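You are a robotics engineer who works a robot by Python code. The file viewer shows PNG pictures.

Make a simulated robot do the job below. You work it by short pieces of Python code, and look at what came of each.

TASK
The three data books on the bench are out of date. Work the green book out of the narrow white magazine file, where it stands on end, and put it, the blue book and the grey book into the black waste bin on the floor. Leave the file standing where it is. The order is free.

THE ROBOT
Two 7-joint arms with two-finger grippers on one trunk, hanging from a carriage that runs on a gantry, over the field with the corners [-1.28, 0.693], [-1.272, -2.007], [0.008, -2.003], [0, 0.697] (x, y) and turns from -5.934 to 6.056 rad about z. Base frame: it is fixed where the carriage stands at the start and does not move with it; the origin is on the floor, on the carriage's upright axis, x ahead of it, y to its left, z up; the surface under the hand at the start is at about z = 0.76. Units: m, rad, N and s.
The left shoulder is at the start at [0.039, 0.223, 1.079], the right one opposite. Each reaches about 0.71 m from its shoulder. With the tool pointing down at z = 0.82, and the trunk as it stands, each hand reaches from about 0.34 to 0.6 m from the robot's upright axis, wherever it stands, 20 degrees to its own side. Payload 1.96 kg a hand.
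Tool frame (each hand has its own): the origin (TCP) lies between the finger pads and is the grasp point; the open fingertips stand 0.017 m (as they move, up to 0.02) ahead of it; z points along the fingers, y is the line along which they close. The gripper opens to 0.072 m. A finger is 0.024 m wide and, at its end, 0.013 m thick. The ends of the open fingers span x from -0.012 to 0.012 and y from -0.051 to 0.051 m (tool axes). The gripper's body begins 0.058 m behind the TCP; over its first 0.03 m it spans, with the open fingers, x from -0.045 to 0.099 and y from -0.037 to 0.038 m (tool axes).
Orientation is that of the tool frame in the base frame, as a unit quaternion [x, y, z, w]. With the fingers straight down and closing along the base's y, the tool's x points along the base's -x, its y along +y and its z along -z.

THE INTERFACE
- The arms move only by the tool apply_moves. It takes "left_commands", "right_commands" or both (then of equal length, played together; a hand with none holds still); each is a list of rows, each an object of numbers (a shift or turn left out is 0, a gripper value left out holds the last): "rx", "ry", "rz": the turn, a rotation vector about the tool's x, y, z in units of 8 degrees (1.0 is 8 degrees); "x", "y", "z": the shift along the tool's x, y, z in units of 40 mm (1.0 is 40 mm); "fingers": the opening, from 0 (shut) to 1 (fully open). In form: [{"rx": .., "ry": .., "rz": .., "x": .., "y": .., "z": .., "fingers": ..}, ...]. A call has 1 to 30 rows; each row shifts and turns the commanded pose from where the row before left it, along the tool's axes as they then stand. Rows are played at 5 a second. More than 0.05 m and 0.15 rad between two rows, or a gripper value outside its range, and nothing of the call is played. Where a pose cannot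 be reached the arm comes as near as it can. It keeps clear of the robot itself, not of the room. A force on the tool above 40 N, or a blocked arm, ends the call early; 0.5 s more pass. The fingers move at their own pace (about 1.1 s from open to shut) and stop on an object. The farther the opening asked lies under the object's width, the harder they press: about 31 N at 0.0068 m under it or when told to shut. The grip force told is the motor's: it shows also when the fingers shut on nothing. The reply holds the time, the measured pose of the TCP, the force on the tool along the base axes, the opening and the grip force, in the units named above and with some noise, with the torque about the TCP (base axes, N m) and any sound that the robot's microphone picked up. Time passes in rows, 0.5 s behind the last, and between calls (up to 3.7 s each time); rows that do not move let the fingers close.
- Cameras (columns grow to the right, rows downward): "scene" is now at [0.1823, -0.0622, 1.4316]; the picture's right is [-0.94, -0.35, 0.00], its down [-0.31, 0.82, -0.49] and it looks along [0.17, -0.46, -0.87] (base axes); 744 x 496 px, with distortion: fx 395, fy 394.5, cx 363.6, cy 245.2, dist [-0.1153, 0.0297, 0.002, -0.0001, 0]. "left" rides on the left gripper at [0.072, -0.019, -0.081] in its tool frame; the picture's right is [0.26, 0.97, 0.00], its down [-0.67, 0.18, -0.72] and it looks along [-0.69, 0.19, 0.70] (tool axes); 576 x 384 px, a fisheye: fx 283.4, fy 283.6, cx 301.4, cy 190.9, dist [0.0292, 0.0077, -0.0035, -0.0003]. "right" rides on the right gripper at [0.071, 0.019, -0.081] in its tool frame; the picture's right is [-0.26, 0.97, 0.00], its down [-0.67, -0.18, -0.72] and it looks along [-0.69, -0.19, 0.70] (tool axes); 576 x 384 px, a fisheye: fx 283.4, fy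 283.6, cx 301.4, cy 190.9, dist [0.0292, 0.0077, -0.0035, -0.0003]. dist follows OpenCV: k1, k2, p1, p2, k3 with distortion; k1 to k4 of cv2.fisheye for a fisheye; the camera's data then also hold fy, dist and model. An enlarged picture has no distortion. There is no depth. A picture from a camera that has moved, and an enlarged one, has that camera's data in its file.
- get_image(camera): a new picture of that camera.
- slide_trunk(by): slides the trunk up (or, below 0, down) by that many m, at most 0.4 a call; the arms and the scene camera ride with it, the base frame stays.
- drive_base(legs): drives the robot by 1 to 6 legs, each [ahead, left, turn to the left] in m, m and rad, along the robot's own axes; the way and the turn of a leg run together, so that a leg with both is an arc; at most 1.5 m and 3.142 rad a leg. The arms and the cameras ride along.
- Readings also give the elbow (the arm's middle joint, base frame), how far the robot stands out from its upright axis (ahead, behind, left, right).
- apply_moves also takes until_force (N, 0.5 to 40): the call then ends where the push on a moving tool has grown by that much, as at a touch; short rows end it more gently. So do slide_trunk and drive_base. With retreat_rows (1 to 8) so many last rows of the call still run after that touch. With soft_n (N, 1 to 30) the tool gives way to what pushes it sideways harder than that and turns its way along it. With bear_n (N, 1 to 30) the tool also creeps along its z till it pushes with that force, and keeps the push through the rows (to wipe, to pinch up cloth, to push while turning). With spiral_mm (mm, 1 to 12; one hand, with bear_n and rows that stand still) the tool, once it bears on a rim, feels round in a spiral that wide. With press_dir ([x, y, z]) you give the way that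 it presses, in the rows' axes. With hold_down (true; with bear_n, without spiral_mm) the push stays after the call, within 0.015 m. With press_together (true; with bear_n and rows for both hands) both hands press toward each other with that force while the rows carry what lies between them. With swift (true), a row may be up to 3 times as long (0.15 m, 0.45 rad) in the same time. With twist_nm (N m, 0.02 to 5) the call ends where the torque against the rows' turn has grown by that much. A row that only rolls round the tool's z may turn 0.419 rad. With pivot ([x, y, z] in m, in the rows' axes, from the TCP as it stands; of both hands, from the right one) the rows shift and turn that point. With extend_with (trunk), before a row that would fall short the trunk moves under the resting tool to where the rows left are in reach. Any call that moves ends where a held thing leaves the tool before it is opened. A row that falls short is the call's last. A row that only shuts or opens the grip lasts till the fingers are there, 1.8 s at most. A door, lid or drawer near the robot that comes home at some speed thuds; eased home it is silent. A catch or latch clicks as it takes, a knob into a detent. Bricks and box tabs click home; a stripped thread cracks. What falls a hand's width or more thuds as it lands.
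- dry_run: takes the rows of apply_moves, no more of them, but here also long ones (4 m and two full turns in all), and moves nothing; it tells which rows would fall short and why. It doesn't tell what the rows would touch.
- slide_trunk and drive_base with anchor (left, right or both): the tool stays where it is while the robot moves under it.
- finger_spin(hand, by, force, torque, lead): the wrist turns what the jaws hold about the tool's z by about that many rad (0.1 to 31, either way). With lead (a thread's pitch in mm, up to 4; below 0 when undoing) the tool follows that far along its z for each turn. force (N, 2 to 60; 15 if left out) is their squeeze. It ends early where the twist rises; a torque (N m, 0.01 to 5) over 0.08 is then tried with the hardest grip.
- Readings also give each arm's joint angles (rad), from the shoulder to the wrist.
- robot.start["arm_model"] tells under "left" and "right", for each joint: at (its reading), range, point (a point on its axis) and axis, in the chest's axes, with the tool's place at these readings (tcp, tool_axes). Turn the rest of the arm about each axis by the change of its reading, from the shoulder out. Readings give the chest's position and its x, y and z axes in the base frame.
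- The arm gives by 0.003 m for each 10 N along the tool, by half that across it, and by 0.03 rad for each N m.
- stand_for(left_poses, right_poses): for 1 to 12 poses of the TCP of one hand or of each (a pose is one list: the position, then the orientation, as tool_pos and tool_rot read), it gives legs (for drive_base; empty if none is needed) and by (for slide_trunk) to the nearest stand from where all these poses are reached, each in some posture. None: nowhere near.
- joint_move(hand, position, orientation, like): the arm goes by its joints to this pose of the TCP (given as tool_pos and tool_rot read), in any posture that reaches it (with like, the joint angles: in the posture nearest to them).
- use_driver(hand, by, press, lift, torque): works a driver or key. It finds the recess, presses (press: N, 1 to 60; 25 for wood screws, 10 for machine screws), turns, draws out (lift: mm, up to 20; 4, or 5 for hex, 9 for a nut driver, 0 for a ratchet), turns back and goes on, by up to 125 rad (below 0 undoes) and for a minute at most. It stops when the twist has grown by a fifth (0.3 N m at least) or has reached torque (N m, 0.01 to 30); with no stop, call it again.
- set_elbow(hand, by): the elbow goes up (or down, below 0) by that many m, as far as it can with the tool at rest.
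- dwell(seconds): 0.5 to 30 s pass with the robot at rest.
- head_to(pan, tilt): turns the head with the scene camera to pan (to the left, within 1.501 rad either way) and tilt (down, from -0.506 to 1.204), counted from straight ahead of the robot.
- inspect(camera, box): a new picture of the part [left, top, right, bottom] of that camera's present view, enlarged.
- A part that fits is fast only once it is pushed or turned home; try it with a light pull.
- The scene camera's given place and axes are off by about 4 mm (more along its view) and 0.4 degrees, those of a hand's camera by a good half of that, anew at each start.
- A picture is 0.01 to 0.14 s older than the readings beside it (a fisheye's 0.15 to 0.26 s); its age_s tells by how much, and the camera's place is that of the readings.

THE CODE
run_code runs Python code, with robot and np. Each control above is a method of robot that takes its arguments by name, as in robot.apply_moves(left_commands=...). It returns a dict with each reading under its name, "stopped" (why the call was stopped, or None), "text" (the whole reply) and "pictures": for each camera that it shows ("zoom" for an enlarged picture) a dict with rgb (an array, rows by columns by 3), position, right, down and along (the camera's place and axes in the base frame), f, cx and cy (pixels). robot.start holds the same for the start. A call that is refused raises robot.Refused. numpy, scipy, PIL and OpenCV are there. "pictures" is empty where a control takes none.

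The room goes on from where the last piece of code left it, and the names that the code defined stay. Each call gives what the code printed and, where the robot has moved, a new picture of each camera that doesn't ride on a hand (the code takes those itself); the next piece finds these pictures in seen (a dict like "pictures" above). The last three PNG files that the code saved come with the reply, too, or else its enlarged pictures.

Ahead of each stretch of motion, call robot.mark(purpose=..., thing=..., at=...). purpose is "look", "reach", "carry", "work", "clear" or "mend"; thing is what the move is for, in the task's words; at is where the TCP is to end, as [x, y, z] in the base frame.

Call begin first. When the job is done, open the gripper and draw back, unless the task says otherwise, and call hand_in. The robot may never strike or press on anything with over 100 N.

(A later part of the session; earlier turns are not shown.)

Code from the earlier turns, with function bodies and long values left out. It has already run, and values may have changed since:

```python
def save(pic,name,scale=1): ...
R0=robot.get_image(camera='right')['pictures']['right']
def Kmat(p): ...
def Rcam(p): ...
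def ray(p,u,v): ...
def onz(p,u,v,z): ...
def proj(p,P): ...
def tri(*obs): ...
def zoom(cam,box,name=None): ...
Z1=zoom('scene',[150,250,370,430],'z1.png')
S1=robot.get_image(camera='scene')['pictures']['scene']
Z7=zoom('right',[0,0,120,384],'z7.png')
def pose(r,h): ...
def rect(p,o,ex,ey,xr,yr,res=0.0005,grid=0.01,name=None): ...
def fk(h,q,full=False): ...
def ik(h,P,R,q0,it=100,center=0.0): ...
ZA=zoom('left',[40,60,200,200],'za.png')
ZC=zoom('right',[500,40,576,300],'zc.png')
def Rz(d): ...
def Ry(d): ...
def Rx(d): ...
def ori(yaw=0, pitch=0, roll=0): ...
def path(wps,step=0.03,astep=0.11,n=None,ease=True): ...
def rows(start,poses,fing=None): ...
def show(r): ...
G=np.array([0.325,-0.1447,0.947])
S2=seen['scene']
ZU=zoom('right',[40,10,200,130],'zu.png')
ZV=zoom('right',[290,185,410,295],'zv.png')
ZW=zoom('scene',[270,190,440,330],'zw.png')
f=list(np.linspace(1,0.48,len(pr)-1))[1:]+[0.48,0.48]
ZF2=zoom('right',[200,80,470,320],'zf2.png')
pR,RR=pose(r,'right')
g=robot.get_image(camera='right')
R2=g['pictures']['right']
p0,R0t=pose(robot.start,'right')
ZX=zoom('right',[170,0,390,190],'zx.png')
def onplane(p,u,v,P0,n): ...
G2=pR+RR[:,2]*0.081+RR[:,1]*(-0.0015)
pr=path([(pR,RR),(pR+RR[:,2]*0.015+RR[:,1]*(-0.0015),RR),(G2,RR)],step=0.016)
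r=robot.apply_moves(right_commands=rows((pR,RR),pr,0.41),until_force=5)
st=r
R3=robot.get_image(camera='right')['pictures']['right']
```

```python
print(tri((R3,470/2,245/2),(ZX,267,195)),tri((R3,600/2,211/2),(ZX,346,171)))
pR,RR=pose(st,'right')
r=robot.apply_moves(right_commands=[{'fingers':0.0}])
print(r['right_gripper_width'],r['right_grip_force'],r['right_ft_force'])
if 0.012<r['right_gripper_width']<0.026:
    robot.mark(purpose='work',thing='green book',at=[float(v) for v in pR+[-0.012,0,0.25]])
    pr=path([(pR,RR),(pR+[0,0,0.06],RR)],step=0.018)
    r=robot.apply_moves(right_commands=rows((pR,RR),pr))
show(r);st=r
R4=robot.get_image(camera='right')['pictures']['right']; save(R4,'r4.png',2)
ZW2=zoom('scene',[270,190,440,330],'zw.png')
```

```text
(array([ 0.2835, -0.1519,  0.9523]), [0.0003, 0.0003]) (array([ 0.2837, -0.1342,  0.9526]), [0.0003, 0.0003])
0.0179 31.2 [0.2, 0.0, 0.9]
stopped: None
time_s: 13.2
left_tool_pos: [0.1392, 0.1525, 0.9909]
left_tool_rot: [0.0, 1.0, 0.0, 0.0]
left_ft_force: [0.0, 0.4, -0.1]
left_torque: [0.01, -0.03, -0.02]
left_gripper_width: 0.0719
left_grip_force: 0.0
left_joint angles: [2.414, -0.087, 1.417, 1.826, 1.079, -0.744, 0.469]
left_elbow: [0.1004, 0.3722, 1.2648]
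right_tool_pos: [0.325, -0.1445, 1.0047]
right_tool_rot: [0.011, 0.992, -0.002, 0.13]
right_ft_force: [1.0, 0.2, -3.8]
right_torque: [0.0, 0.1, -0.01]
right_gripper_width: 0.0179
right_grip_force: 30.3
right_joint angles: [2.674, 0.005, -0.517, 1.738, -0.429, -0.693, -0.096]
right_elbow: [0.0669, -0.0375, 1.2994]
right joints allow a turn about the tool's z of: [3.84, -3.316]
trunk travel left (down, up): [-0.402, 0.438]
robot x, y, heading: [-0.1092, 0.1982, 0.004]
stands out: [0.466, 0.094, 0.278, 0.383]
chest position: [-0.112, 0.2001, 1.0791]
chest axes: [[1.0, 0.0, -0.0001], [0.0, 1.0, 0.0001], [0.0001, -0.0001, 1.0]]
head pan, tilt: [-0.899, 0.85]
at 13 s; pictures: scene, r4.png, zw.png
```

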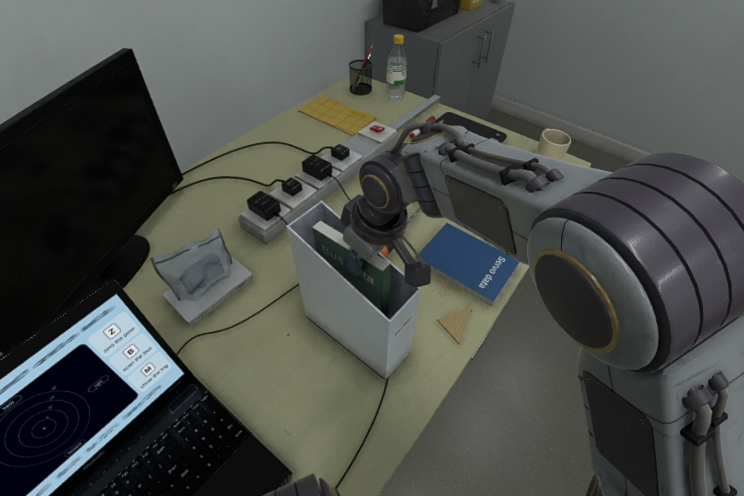

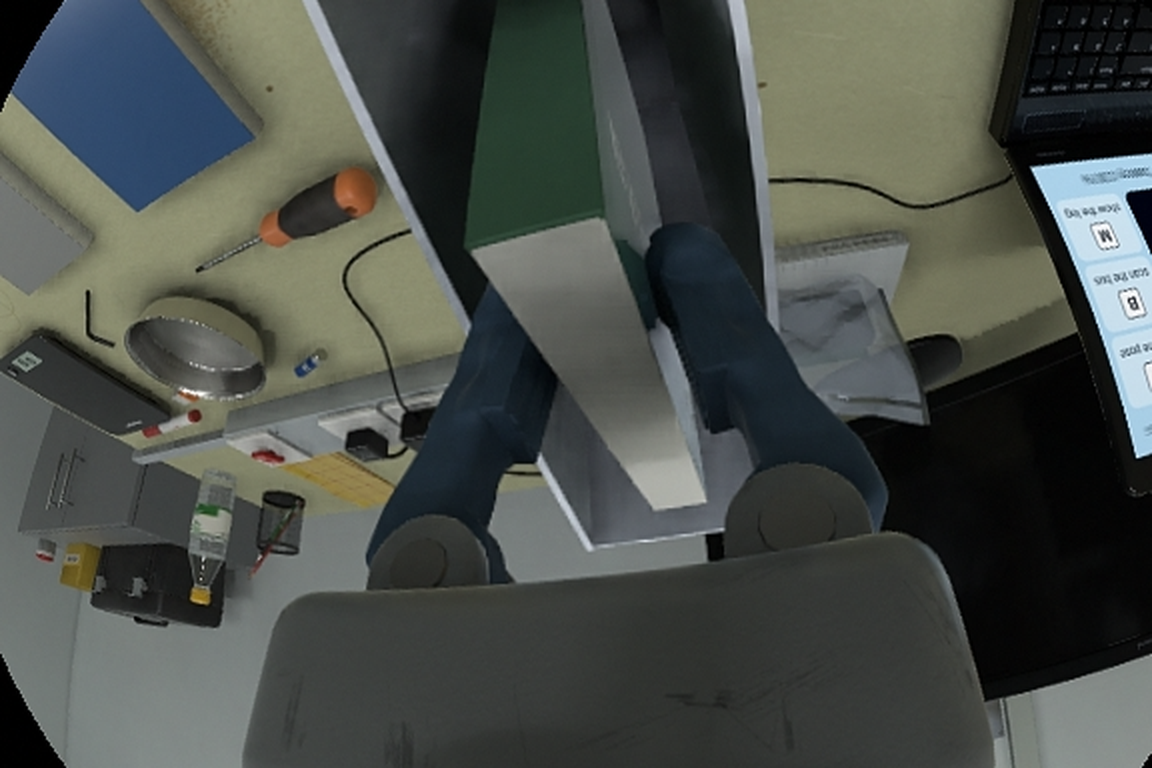

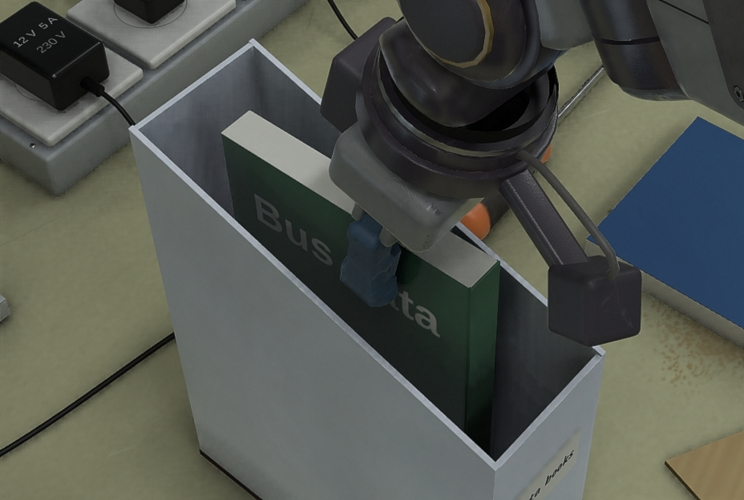

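```python
pR,RR=pose(st,'right')
pr=path([(pR,RR),(np.array([0.322,-0.1445,1.14]),RR),(np.array([0.305,-0.1445,1.195]),RR)],step=0.028)
d=robot.dry_run(right_commands=rows((pR,RR),pr));print(d['text'])
if 'every row' in d['text']:
    r=robot.apply_moves(right_commands=rows((pR,RR),pr));show(r);st=r
R5=robot.get_image(camera='right')['pictures']['right']; save(R5,'r5.png',2)
```

```text
every row is in reach
stopped: None
time_s: 15.5
left_tool_pos: [0.1392, 0.1525, 0.9909]
left_tool_rot: [0.0, 1.0, 0.0, 0.0]
left_ft_force: [0.5, -0.5, 0.0]
left_torque: [-0.01, 0.02, 0.01]
left_gripper_width: 0.0719
left_grip_force: 0.0
left_joint angles: [2.414, -0.087, 1.417, 1.826, 1.079, -0.744, 0.469]
left_elbow: [0.1004, 0.3722, 1.2648]
right_tool_pos: [0.3055, -0.1456, 1.1959]
right_tool_rot: [0.011, 0.991, -0.002, 0.13]
right_ft_force: [0.3, 0.1, -3.2]
right_torque: [-0.02, 0.08, 0.0]
right_gripper_width: 0.0179
right_grip_force: 31.0
right_joint angles: [2.929, 0.103, -0.422, 1.299, -0.456, -1.344, 0.045]
right_elbow: [0.0102, -0.0588, 1.3263]
right joints allow a turn about the tool's z of: [4.363, -3.84]
trunk travel left (down, up): [-0.402, 0.438]
robot x, y, heading: [-0.1092, 0.1982, 0.004]
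stands out: [0.447, 0.094, 0.278, 0.387]
chest position: [-0.112, 0.2001, 1.0791]
chest axes: [[1.0, 0.0, -0.0001], [0.0, 1.0, 0.0001], [0.0001, -0.0001, 1.0]]
head pan, tilt: [-0.899, 0.85]
at 15 s; pictures: scene, r5.png
```

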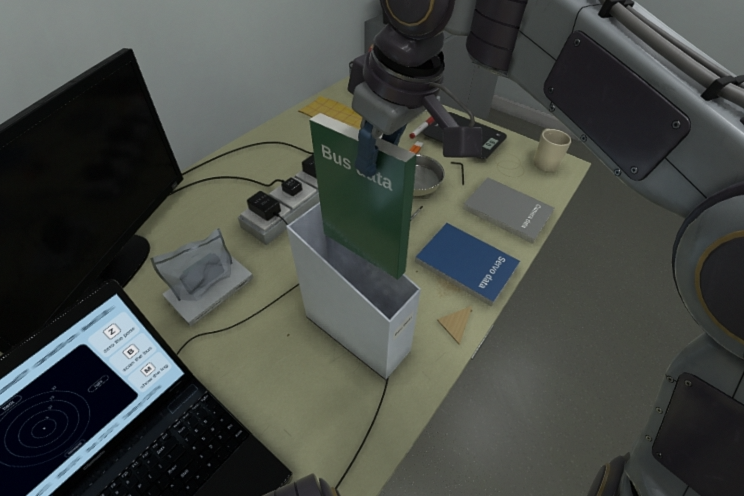

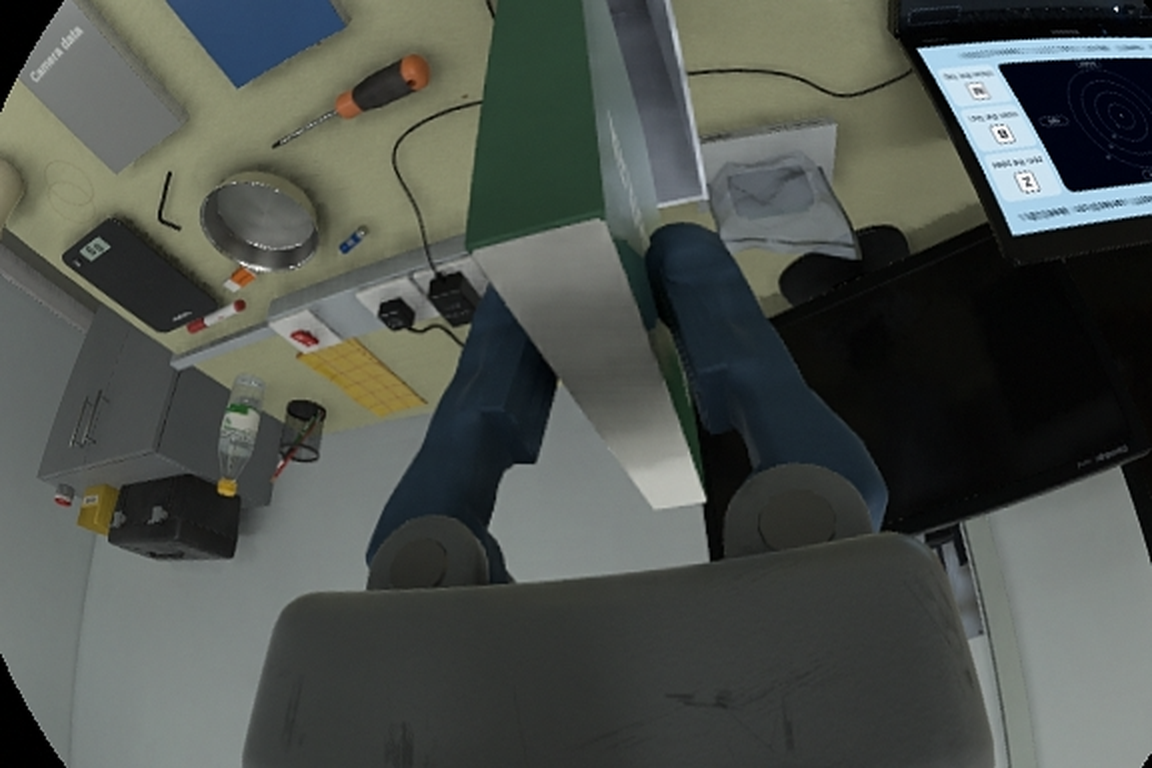

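```python
S3=seen['scene']
ZY=zoom('scene',[270,100,440,300],'zy.png')
ZZ=zoom('scene',[400,140,590,320],'zz.png')
for uv in [(324,242),(397,279),(310,120),(409,162)]: print(onplane(S3,*uv,[0,-0.136,0],np.array([0,1,0])))
```

```text
[ 0.3925 -0.136   1.0001]
[ 0.2586 -0.136   1.0189]
[ 0.3937 -0.136   1.2081]
[ 0.259  -0.136   1.2114]
at 15 s; pictures: zy.png, zz.png
```

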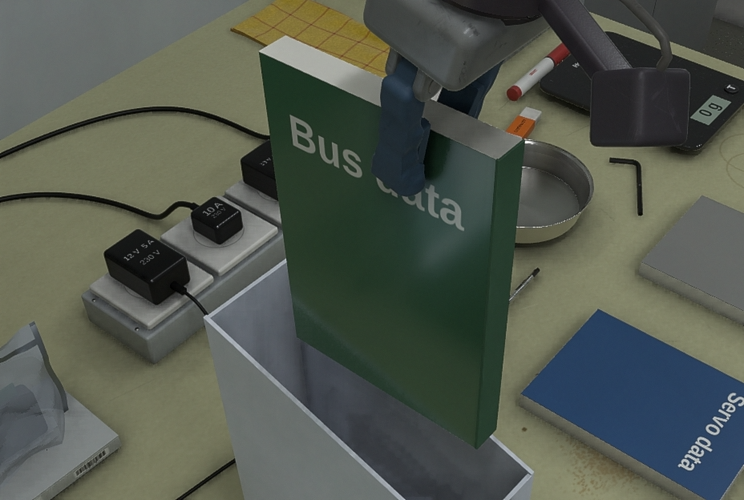

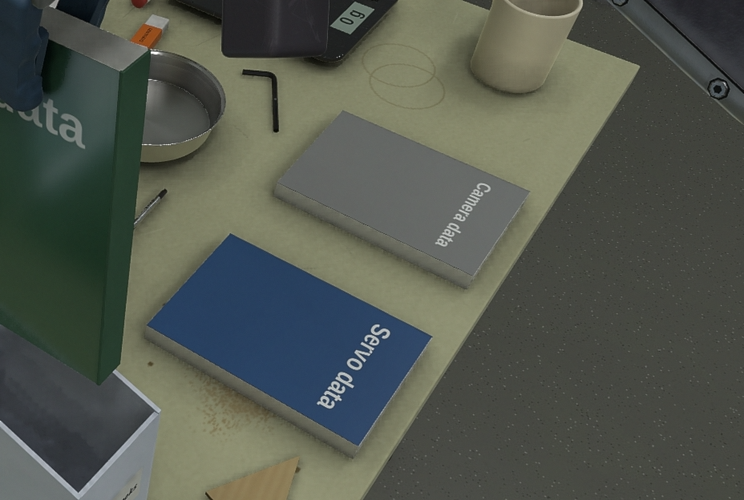

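```python
print(onplane(ZY,297,335,[0,-0.136,0],np.array([0,1,0])))
def leg(a,b):
    th=b[2]-a[2];c,s=np.cos(a[2]),np.sin(a[2]);D=np.array([[c,s],[-s,c]])@(np.array(b[:2])-np.array(a[:2]))
    if abs(th)<1e-4: return [float(D[0]),float(D[1]),float(th)]
    V=np.array([[np.sin(th),-(1-np.cos(th))],[1-np.cos(th),np.sin(th)]])/th
    v=np.linalg.solve(V,D);return [float(v[0]),float(v[1]),float(th)]
def stand(r):
    c=r['chest position'];a=r['chest axes'][0];return np.array([c[0],c[1],np.arctan2(a[1],a[0])])
a=stand(st);b=[-0.27,0.2,-0.05];c=[-0.48,-0.15,-1.35]
robot.mark(purpose='carry',thing='green book',at=[-0.725,-0.63,1.195])
r=robot.drive_base(legs=[leg(a,b),leg(b,c)]);show(r);st=r
```

```text
[ 0.3899 -0.136   1.0217]
stopped: None
time_s: 20.2
left_tool_pos: [-0.4702, -0.4057, 0.9914]
left_tool_rot: [0.623, 0.782, -0.001, 0.0]
left_ft_force: [0.1, 0.3, 0.3]
left_torque: [0.02, 0.02, 0.0]
left_gripper_width: 0.0719
left_grip_force: 0.0
left_joint angles: [2.414, -0.087, 1.417, 1.826, 1.079, -0.744, 0.469]
left_elbow: [-0.2658, -0.3185, 1.2654]
right_tool_pos: [-0.7262, -0.6342, 1.1956]
right_tool_rot: [0.627, 0.769, -0.081, 0.101]
right_ft_force: [0.4, 0.6, -3.0]
right_torque: [0.04, 0.0, -0.02]
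right_gripper_width: 0.0179
right_grip_force: 31.0
right_joint angles: [2.927, 0.103, -0.422, 1.299, -0.456, -1.344, 0.045]
right_elbow: [-0.708, -0.3246, 1.3252]
trunk travel left (down, up): [-0.402, 0.438]
robot x, y, heading: [-0.4819, -0.1489, -1.344]
stands out: [0.447, 0.094, 0.278, 0.387]
chest position: [-0.4797, -0.1499, 1.0784]
chest axes: [[0.2241, -0.9746, -0.0001], [0.9746, 0.2241, 0.0002], [-0.0002, -0.0001, 1.0]]
head pan, tilt: [-0.899, 0.85]
cut short: leg 2
at 20 s; pictures: scene
```

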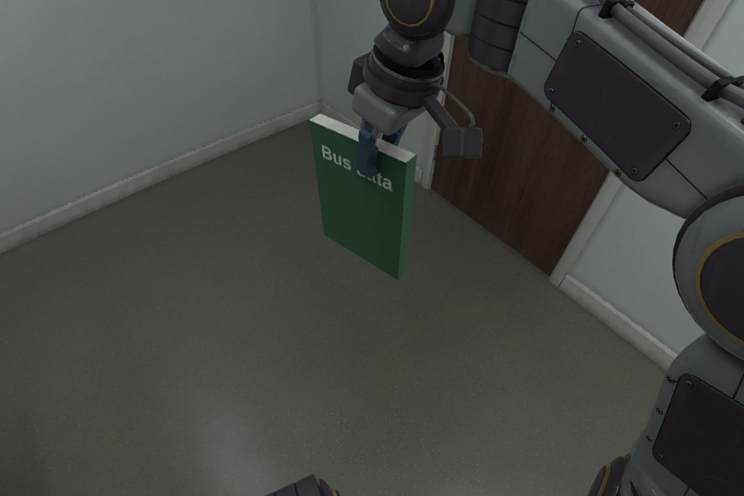

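```python
L6=robot.get_image(camera='left')['pictures']['left']; save(L6,'l6.png',2)
R6=robot.get_image(camera='right')['pictures']['right']; save(R6,'r6.png',2)
```

```text
at 20 s; pictures: l6.png, r6.png
```

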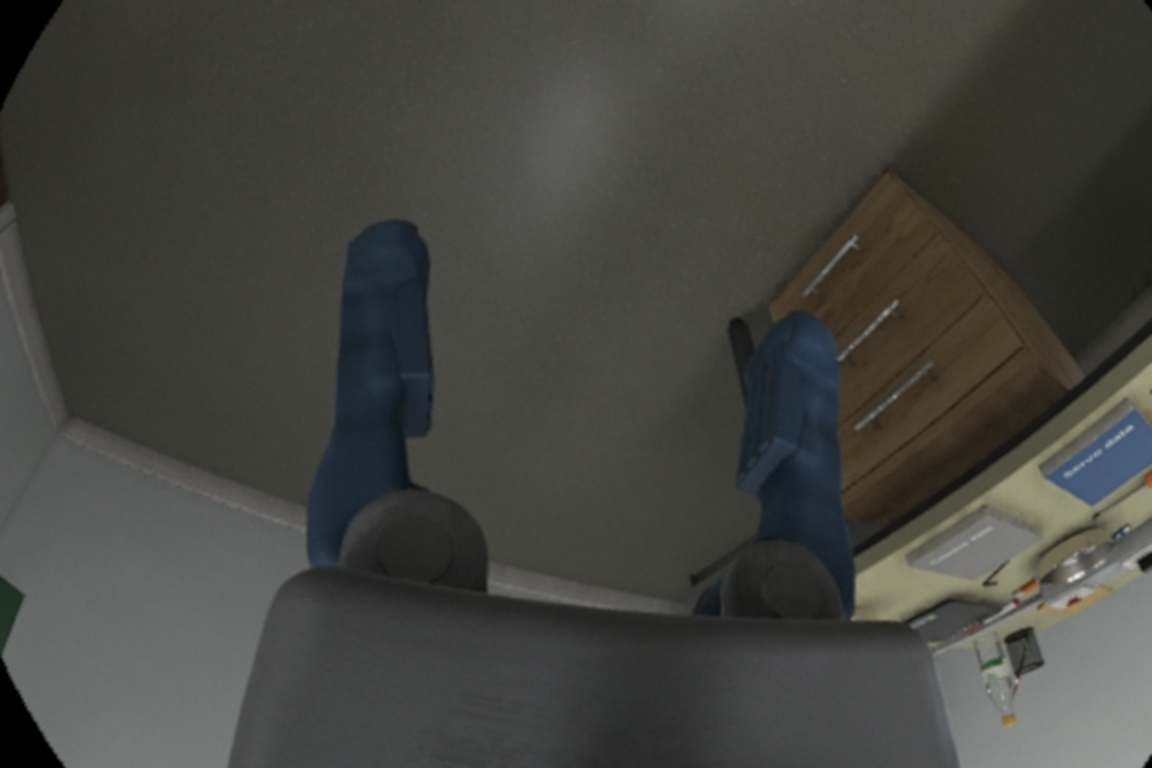

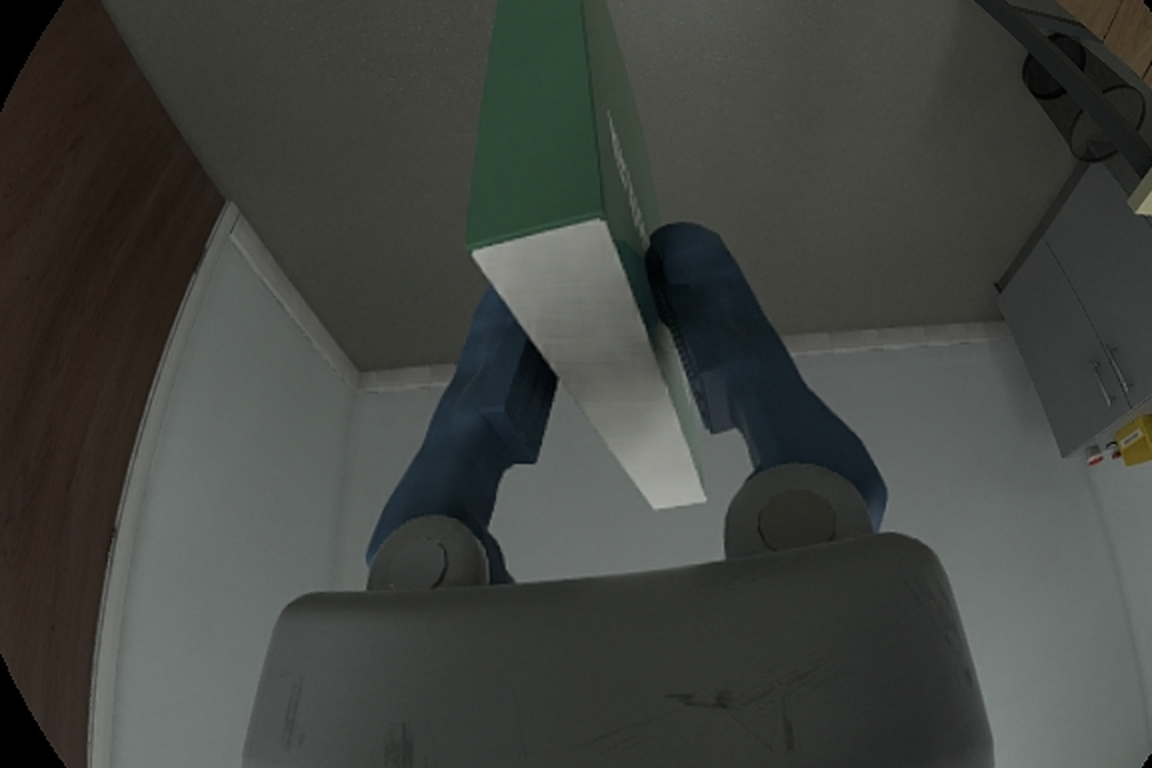

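```python
ZB1=zoom('right',[490,0,576,100])
def saveg(p,name,g=0.6,scale=1.5):
    im=np.clip(255*(p['rgb']/255.)**g,0,255).astype(np.uint8);save({'rgb':im},name,scale)
saveg(ZB1,'zb1.png',scale=1)
print(onz(R6,1054/2,66/2,0.0),[onz(R6,1107/2,122/2,z) for z in (0.25,0.3,0.35)],onz(R6,996/2,287/2,0),onz(L6,692/2,578/2,0))
print(tri((S1,395/2,417/2),(S2,441,45)))
```

```text
[ 0.6218 -1.1539  0.    ] [array([ 0.6415, -1.1609,  0.25  ]), array([ 0.5736, -1.13  ,  0.3   ]), array([ 0.5057, -1.0992,  0.35  ])] [ 0.97   -2.2132  0.    ] [ 0.9565 -2.2285  0.    ]
(array([ 0.944 , -1.4705,  0.7672]), [0.0056, 0.0056])
at 20 s; pictures: zb1.png
```

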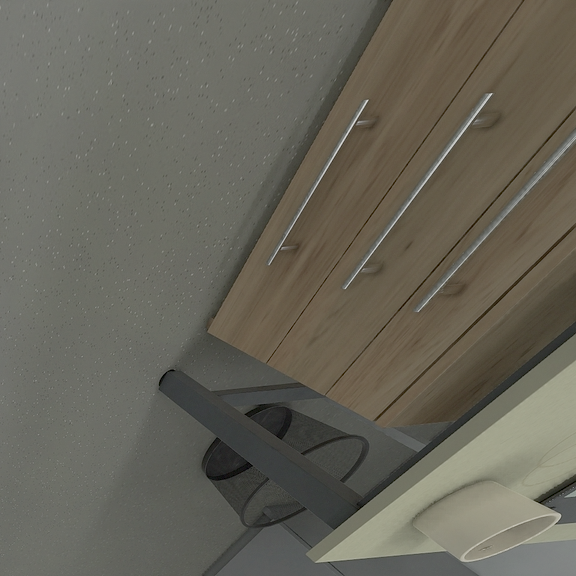

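```python
ZB2=zoom('right',[508,14,574,84]);saveg(ZB2,'zb2.png',scale=1)
from scipy.optimize import least_squares
def circ(p,uvs,z):
    P=np.array([onz(p,u,v,z)[:2] for u,v in uvs])
    s=least_squares(lambda x:np.hypot(*(P-x[:2]).T)-x[2],np.r_[P.mean(0),0.1]);return s.x,np.abs(s.fun).max()
print(circ(ZB1,[(203,466),(210,478),(225,479),(249,466),(291,418),(285,406),(266,405),(247,415),(216,440)],0.005))
for z in (0.25,0.27,0.29): print(z,circ(ZB1,[(243,520),(255,527),(280,521),(303,511),(347,480),(366,448),(357,435),(330,441),(305,455),(270,480),(250,501)],z))
```

```text
(array([ 0.6212, -1.1568,  0.1129]), np.float64(0.004769718707477041))
0.25 (array([ 0.6605, -1.1723,  0.1314]), np.float64(0.0046211162149132345))
0.27 (array([ 0.633 , -1.1598,  0.1288]), np.float64(0.004529098765801737))
0.29 (array([ 0.6054, -1.1472,  0.1262]), np.float64(0.004437081317996819))
at 20 s; pictures: zb2.png
```

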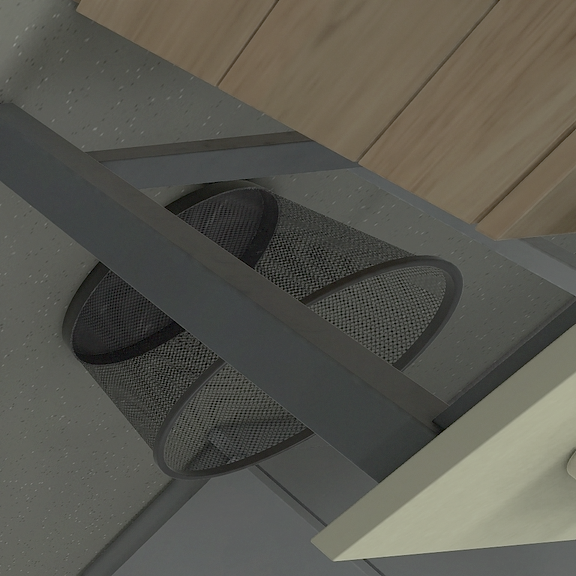

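```python
BIN=np.array([0.621,-1.156,0])
def sim(h,q,poses,sd,cz,verbose=True):
    Rb=Rz(np.degrees(sd[2]));Cb=np.array([sd[0],sd[1],cz]);worst=0;mm=9
    for P,Q in poses:
        q,e,m=ik(h,Rb.T@(P-Cb),Rb.T@Q,q,center=0.05,it=20);worst=max(worst,e);mm=min(mm,m)
        if verbose: print(P,q.round(2),round(e,4),round(m,2),'elbow',Rb@fk(h,q,True)[2][3]+Cb)
    if not verbose: print('  worst',round(worst,4),'margin',round(mm,2),q.round(2),'elbow',Rb@fk(h,q,True)[2][3]+Cb)
    return q
def fkw(h,q,sd,cz):
    Rb=Rz(np.degrees(sd[2]));Cb=np.array([sd[0],sd[1],cz]);P,R,pts,_=fk(h,q,True);return Rb@P+Cb,Rb@R,pts@Rb.T+Cb
for sd in ([0,-1.31,np.radians(60)],[0,-1.30,np.radians(52)]):
    P0,Q0,_=fkw('right',st['right_joint angles'],sd,1.078)
    print(sd,P0,'left',fkw('left',st['left_joint angles'],sd,0.678)[2][[1,3,4,5]])
    for roll in (90,-90):
        yaw=30;u=Rz(yaw)[:,0]
        T=BIN-0.02*u+[0,0,0.64]
        sim('right',st['right_joint angles'],path([(P0,Q0),(T,ori(yaw,20,roll))]),sd,1.078,False)
        print(roll,'cam side',ori(yaw,20,roll)[:,0],'y',ori(yaw,20,roll)[:,1])
```

```text
[0, -1.31, np.float64(1.0471975511965976)] [ 0.508  -1.1211  1.1945] left [[-0.1729 -1.164   0.678 ]
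 [-0.0425 -1.0382  0.8673]
 [ 0.1277 -1.1417  0.8151]
 [ 0.1669 -1.1159  0.764 ]]
  worst 0.0 margin 0.04 [ 1.55  0.51 -0.03  1.16 -0.03 -0.04  1.6 ] elbow [ 0.4371 -1.2552  1.0447]
90 cam side [-0.5    0.866 -0.   ] y [0.8138 0.4698 0.342 ]
  worst 0.0 margin 0.05 [ 1.47  0.26 -0.49  1.13 -0.38  0.03 -1.11] elbow [ 0.4039 -1.2142  1.0286]
-90 cam side [ 0.5   -0.866 -0.   ] y [-0.8138 -0.4698 -0.342 ]
[0, -1.3, np.float64(0.9075712110370514)] [ 0.5293 -1.1836  1.1945] left [[-0.1509 -1.1314  0.678 ]
 [-0.0042 -1.0249  0.8673]
 [ 0.1499 -1.1511  0.8151]
 [ 0.1923 -1.131   0.764 ]]
  worst 0.0 margin 0.04 [ 1.49  0.39  0.07  1.01  0.03 -0.14  1.55] elbow [ 0.4233 -1.2763  1.0312]
90 cam side [-0.5    0.866 -0.   ] y [0.8138 0.4698 0.342 ]
  worst 0.0 margin 0.05 [ 1.45  0.17 -0.42  0.99 -0.32 -0.09 -1.14] elbow [ 0.3972 -1.2424  1.0211]
-90 cam side [ 0.5   -0.866 -0.   ] y [-0.8138 -0.4698 -0.342 ]
at 20 s; pictures: none, as the robot has not moved
```

```python
def legpts(a,l,n=10):
    out=[]
    for t in np.linspace(0,1,n+1):
        th=l[2]*t+1e-9;V=np.array([[np.sin(th),-(1-np.cos(th))],[1-np.cos(th),np.sin(th)]])/th
        D=Rz(np.degrees(a[2]))[:2,:2]@V@(np.array(l[:2])*t);out.append([a[0]+D[0],a[1]+D[1],a[2]+th])
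    return np.array(out)
a=stand(st);b=[-0.36,-0.92,np.radians(-15)];SR=[-0.003,-1.31,np.radians(58)]
ls=[leg(a,b),leg(b,SR)];print(ls)
for s_ in np.r_[legpts(a,ls[0],4),legpts(b,ls[1],5)]:
    print(s_,fkw('right',st['right_joint angles'],s_,1.078)[0],fkw('left',st['left_joint angles'],s_,1.078)[0])
robot.mark(purpose='carry',thing='green book',at=[0.604,-1.166,0.24])
r=robot.drive_base(legs=ls);show(r);st=r
S4=robot.get_image(camera='scene')['pictures']['scene'];saveg(S4,'s4.png',0.8,2)
R7=robot.get_image(camera='right')['pictures']['right']; saveg(R7,'r7.png',0.8,2)
L7=robot.get_image(camera='left')['pictures']['left']; saveg(L7,'l7.png',0.8,2)
```

```text
[[0.6695560105696367, -0.4712657719191456, 1.0829850733383586], [0.2026552785083527, -0.5287484355548037, 1.2740903539558606]]
[-0.4797 -0.1499 -1.3448] [-0.7228 -0.6343  1.1945] [-0.4694 -0.4061  0.991 ]
[-0.5306 -0.3475 -1.074 ] [-0.6353 -0.8793  1.1945] [-0.4521 -0.5916  0.991 ]
[-0.5267 -0.5516 -0.8033] [-0.4854 -1.092   1.1945] [-0.3859 -0.7658  0.991 ]
[-0.4685 -0.7471 -0.5325] [-0.2841 -1.2568  1.1945] [-0.2754 -0.9159  0.991 ]
[-0.36   -0.92   -0.2618] [-0.046  -1.3618  1.1945] [-0.1289 -1.031   0.991 ]
[-0.36   -0.92   -0.2618] [-0.046  -1.3618  1.1945] [-0.1289 -1.031   0.991 ]
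[-0.3341 -1.0299 -0.007 ] [ 0.0811 -1.3783  1.1945] [-0.0825 -1.0791  0.991 ]
[-0.2813 -1.1298  0.2478] [ 0.2083 -1.3622  1.1945] [-0.0254 -1.1139  0.991 ]
[-0.205  -1.2131  0.5027] [ 0.3274 -1.3146  1.1945] [ 0.0386 -1.1332  0.991 ]
[-0.1102 -1.2745  0.7575] [ 0.4306 -1.2386  1.1945] [ 0.1054 -1.1358  0.991 ]
[-0.003  -1.31    1.0123] [ 0.5113 -1.1389  1.1945] [ 0.1707 -1.1214  0.991 ]
stopped: None
time_s: 27.6
left_tool_pos: [0.1749, -1.1327, 0.9907]
left_tool_rot: [-0.479, 0.878, 0.0, 0.0]
left_ft_force: [-1.2, -0.3, 0.6]
left_torque: [0.0, -0.02, -0.01]
left_gripper_width: 0.0719
left_grip_force: 0.0
left_joint angles: [2.414, -0.087, 1.417, 1.826, 1.079, -0.745, 0.469]
left_elbow: [-0.0297, -1.0431, 1.2699]
right_tool_pos: [0.5144, -1.1548, 1.196]
right_tool_rot: [-0.465, 0.876, 0.061, 0.115]
right_ft_force: [-0.9, 1.5, -2.6]
right_torque: [-0.07, 0.01, 0.0]
right_gripper_width: 0.0179
right_grip_force: 30.6
right_joint angles: [2.927, 0.103, -0.422, 1.299, -0.456, -1.344, 0.045]
right_elbow: [0.2819, -1.3579, 1.3235]
trunk travel left (down, up): [-0.402, 0.438]
robot x, y, heading: [-0.0055, -1.3146, 0.998]
stands out: [0.447, 0.094, 0.278, 0.387]
chest position: [-0.002, -1.318, 1.0783]
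chest axes: [[0.5408, 0.8411, 0.0001], [-0.8411, 0.5408, -0.0002], [-0.0002, 0.0, 1.0]]
head pan, tilt: [-0.899, 0.85]
cut short: leg 1, 2
at 28 s; pictures: scene, s4.png, r7.png, l7.png
```

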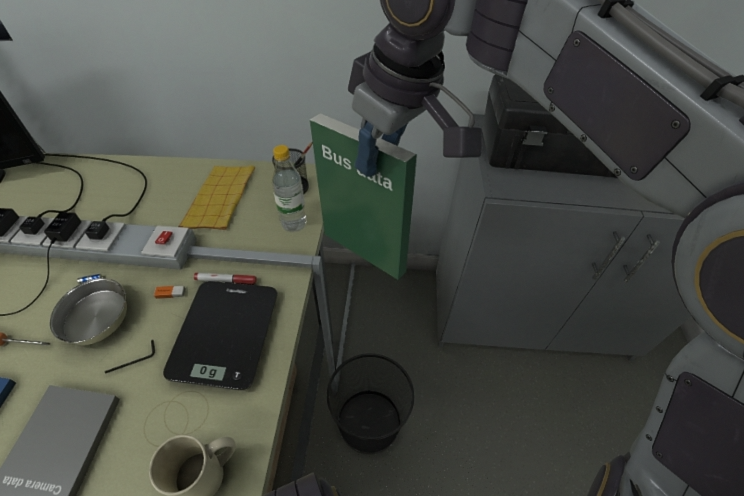

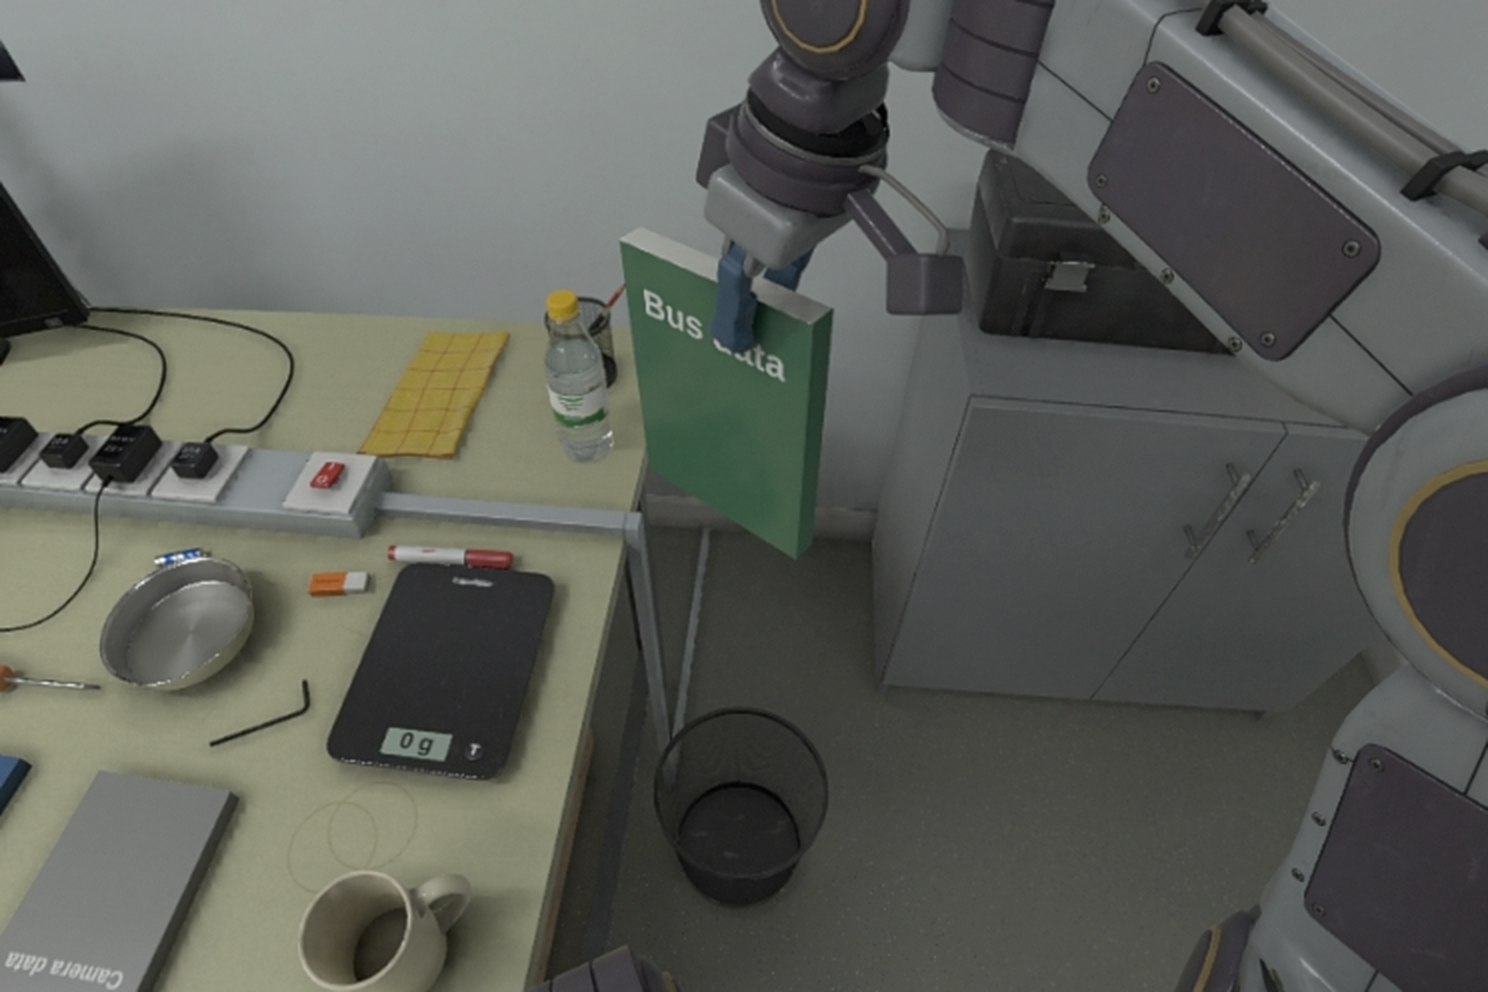

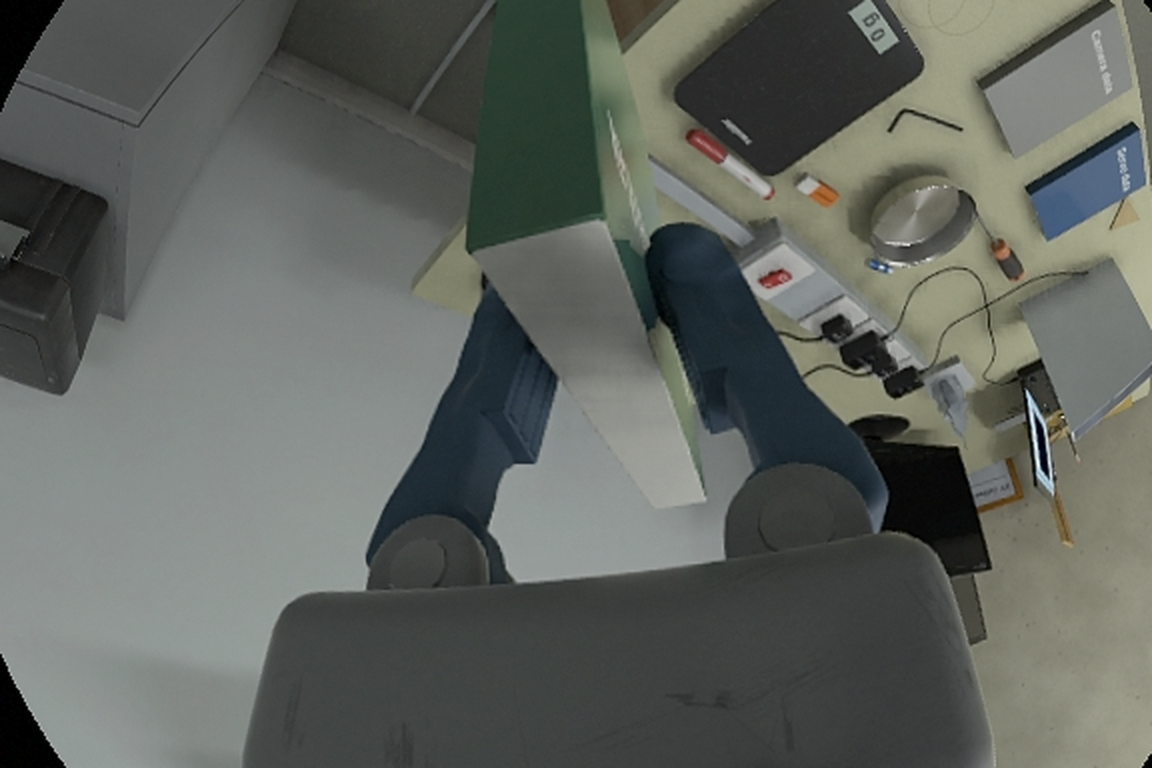

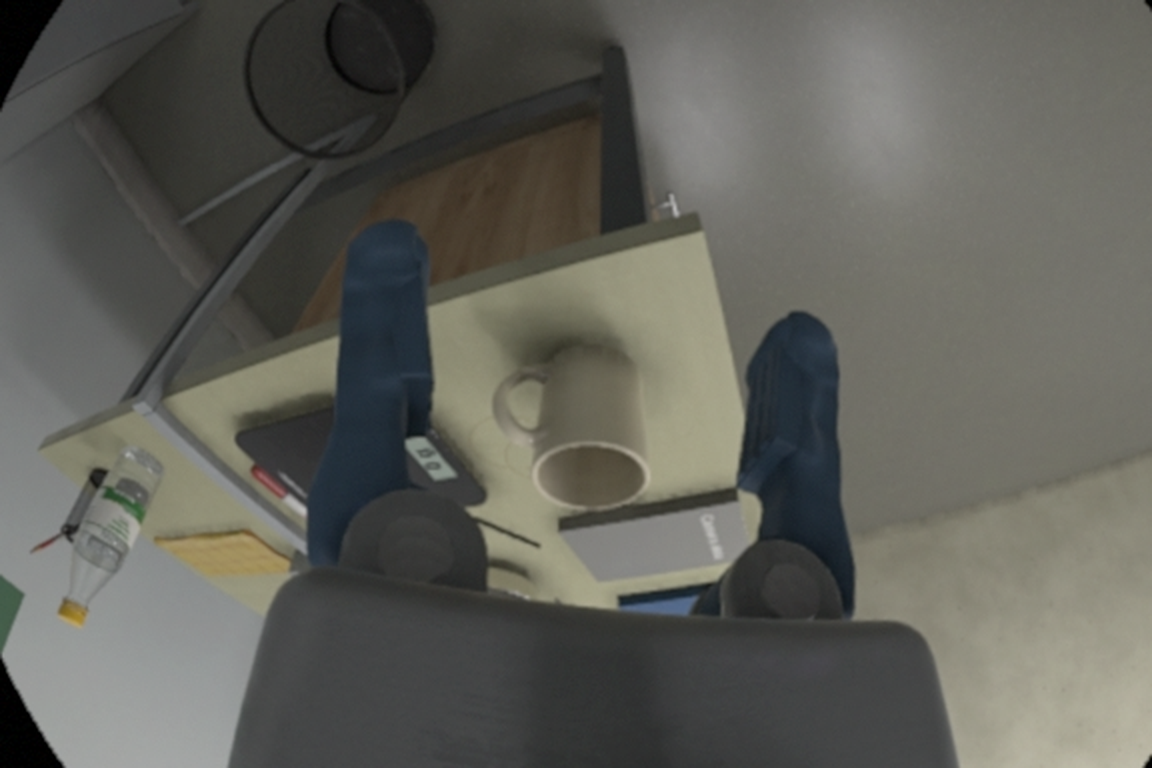

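```python
ZB3=zoom('scene',[310,340,430,465]);saveg(ZB3,'zb3.png',0.6,1)
for z in (0.27,0.28,0.29):
    print(z,circ(S4,[(u/2,v/2) for u,v in [(740,710),(690,724),(657,790),(680,850),(740,876),(800,851),(826,792),(800,735)]],z),
      circ(L7,[(u/2,v/2) for u,v in [(247,70),(268,125),(325,155),(385,130),(403,75),(380,20),(272,12)]],z))
import itertools
def boxpts(x,y,z,n=5):
    return np.array(list(itertools.product(np.linspace(*x,n),np.linspace(*y,n),np.linspace(*z,n))))
def handpts(h):
    s=1 if h=='right' else -1
    cyl=np.array([[0.043*np.cos(t),0.043*np.sin(t),z] for t in np.linspace(0,6.28,16) for z in np.linspace(-0.09,-0.21,8)])
    return np.r_[boxpts((-.012,.012),(-.04,.04),(-.058,.02)),boxpts((-.024,.024),(-.038,.038),(-.095,-.058)),boxpts((-.047,-.02),(-.022,.022),(-.125,-.075)),boxpts((.06,.102),(s*0.0,s*.04),(-.115,-.068)),cyl]
def binclear(P):
    rr=np.hypot(P[:,0]-BIN[0],P[:,1]-BIN[1]);a=np.array([0.108,0.0]);b=np.array([0.125,0.28]);X=np.c_[rr,P[:,2]]
    t=np.clip((X-a)@(b-a)/((b-a)@(b-a)),0,1);d=np.linalg.norm(X-(a+t[:,None]*(b-a)),axis=1)
    return float(np.min(np.where((P[:,2]<0.28)&(rr>0.108+0.017*P[:,2]/0.28),-d,d)))
greenT=boxpts((-.043,.09),(-.009,.009),(-.179,.008))@ori(0,15)
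u=Rz(30)[:,0];w=Rz(30)[:,1]
for lean in (15,20):
  for sw in (0,8,15):
    Q=ori(30,lean,-90)@Ry(-sw)
    for du,dw in ((-0.015,0),(-0.015,-0.01),(-0.01,0.0)):
        T=BIN+du*u+dw*w+[0,0,0.235]
        B=greenT@Q.T+T
        print(lean,sw,du,dw,'book',round(binclear(B),3),'low',round(B[:,2].min(),3),'hand',round(binclear(handpts('right')@Q.T+T),3))
```

```text
0.27 (array([ 0.6004, -1.1523,  0.1277]), np.float64(0.0022062710206142977)) (array([ 0.6011, -1.1508,  0.128 ]), np.float64(0.0008771939399584427))
0.28 (array([ 0.5967, -1.1525,  0.1266]), np.float64(0.0021875181854543735)) (array([ 0.5955, -1.1514,  0.1264]), np.float64(0.0008662631735883164))
0.29 (array([ 0.593 , -1.1527,  0.1255]), np.float64(0.0021687653500524484)) (array([ 0.5899, -1.152 ,  0.1248]), np.float64(0.0008553324078357377))
15 0 -0.015 0 book 0.018 low 0.043 hand 0.01
15 0 -0.015 -0.01 book 0.009 low 0.043 hand 0.01
15 0 -0.01 0.0 book 0.016 low 0.043 hand 0.011
15 8 -0.015 0 book 0.029 low 0.05 hand -0.005
15 8 -0.015 -0.01 book 0.028 low 0.05 hand -0.013
15 8 -0.01 0.0 book 0.029 low 0.05 hand -0.002
15 15 -0.015 0 book 0.013 low 0.06 hand -0.012
15 15 -0.015 -0.01 book 0.022 low 0.06 hand -0.021
15 15 -0.01 0.0 book 0.011 low 0.06 hand -0.01
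20 0 -0.015 0 book 0.013 low 0.048 hand 0.006
20 0 -0.015 -0.01 book 0.004 low 0.048 hand 0.005
20 0 -0.01 0.0 book 0.01 low 0.048 hand 0.005
20 8 -0.015 0 book 0.023 low 0.055 hand -0.007
20 8 -0.015 -0.01 book 0.021 low 0.055 hand -0.015
20 8 -0.01 0.0 book 0.019 low 0.055 hand -0.004
20 15 -0.015 0 book 0.007 low 0.064 hand -0.018
20 15 -0.015 -0.01 book 0.015 low 0.064 hand -0.026
20 15 -0.01 0.0 book 0.004 low 0.064 hand -0.015
at 28 s; pictures: zb3.png
```

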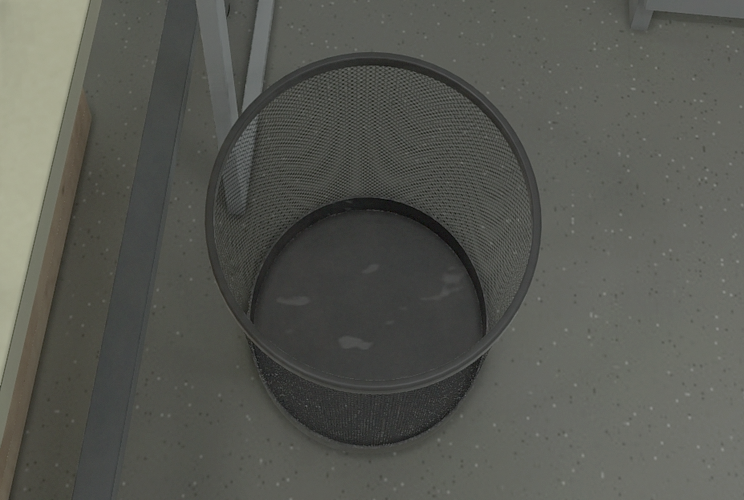

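```python
print(circ(ZB3,[(365,210),(300,232),(258,300),(255,370),(290,425),(365,452),(440,428),(482,370),(482,310),(440,237)],0.005))
BIN=np.array([0.600,-1.152,0])
Q=ori(30,15,-90)@Ry(-3);T=BIN-0.012*u+0.004*w+[0,0,0.245]
B=greenT@Q.T+T;print(binclear(B),B[:,2].min(),binclear(handpts('right')@Q.T+T))
pR,RR=pose(st,'right')
pr=path([(pR,RR),(T+[0,0,0.4],Q)],step=0.04)
print(len(pr),max((greenT@q.T+p)[:,1].max() for p,q in pr))
d=robot.dry_run(right_commands=rows((pR,RR),pr));print(d['text'])
if 'every row' in d['text']:
    robot.mark(purpose='carry',thing='green book',at=[float(v) for v in T])
    r=robot.apply_moves(right_commands=rows((pR,RR),pr));show(r);st=r
R8=robot.get_image(camera='right')['pictures']['right']; saveg(R8,'r8.png',0.8,2)
L8=robot.get_image(camera='left')['pictures']['left']; saveg(L8,'l8.png',0.8,2)
```

```text
(array([ 0.5921, -1.1528,  0.1064]), np.float64(0.0025432140341641873))
0.026659509056630466 0.05547374686133694 0.015493948421712322
17 -1.0638756647282277
every row is in reach
stopped: None
time_s: 32.2
left_tool_pos: [0.1734, -1.1329, 0.9914]
left_tool_rot: [-0.479, 0.878, 0.0, 0.0]
left_ft_force: [0.0, -0.3, 0.3]
left_torque: [-0.01, 0.0, -0.02]
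left_gripper_width: 0.0719
left_grip_force: 0.1
left_joint angles: [2.414, -0.087, 1.417, 1.826, 1.079, -0.744, 0.469]
left_elbow: [-0.0297, -1.0431, 1.2699]
right_tool_pos: [0.5868, -1.1534, 0.6429]
right_tool_rot: [0.86, -0.493, 0.042, -0.127]
right_ft_force: [-0.7, 0.1, -4.1]
right_torque: [-0.02, 0.06, 0.02]
right_gripper_width: 0.0179
right_grip_force: 31.2
right_joint angles: [1.457, 0.213, -0.485, 0.998, -0.461, -0.136, -1.049]
right_elbow: [0.3966, -1.2351, 1.0266]
right joints allow a turn about the tool's z of: [6.109, -3.84]
trunk travel left (down, up): [-0.402, 0.438]
robot x, y, heading: [-0.0059, -1.3147, 0.996]
stands out: [0.486, 0.094, 0.278, 0.481]
chest position: [-0.0016, -1.3183, 1.0777]
chest axes: [[0.5414, 0.8408, -0.0001], [-0.8408, 0.5414, 0.0002], [0.0002, 0.0, 1.0]]
head pan, tilt: [-0.899, 0.85]
at 32 s; pictures: scene, r8.png, l8.png
```

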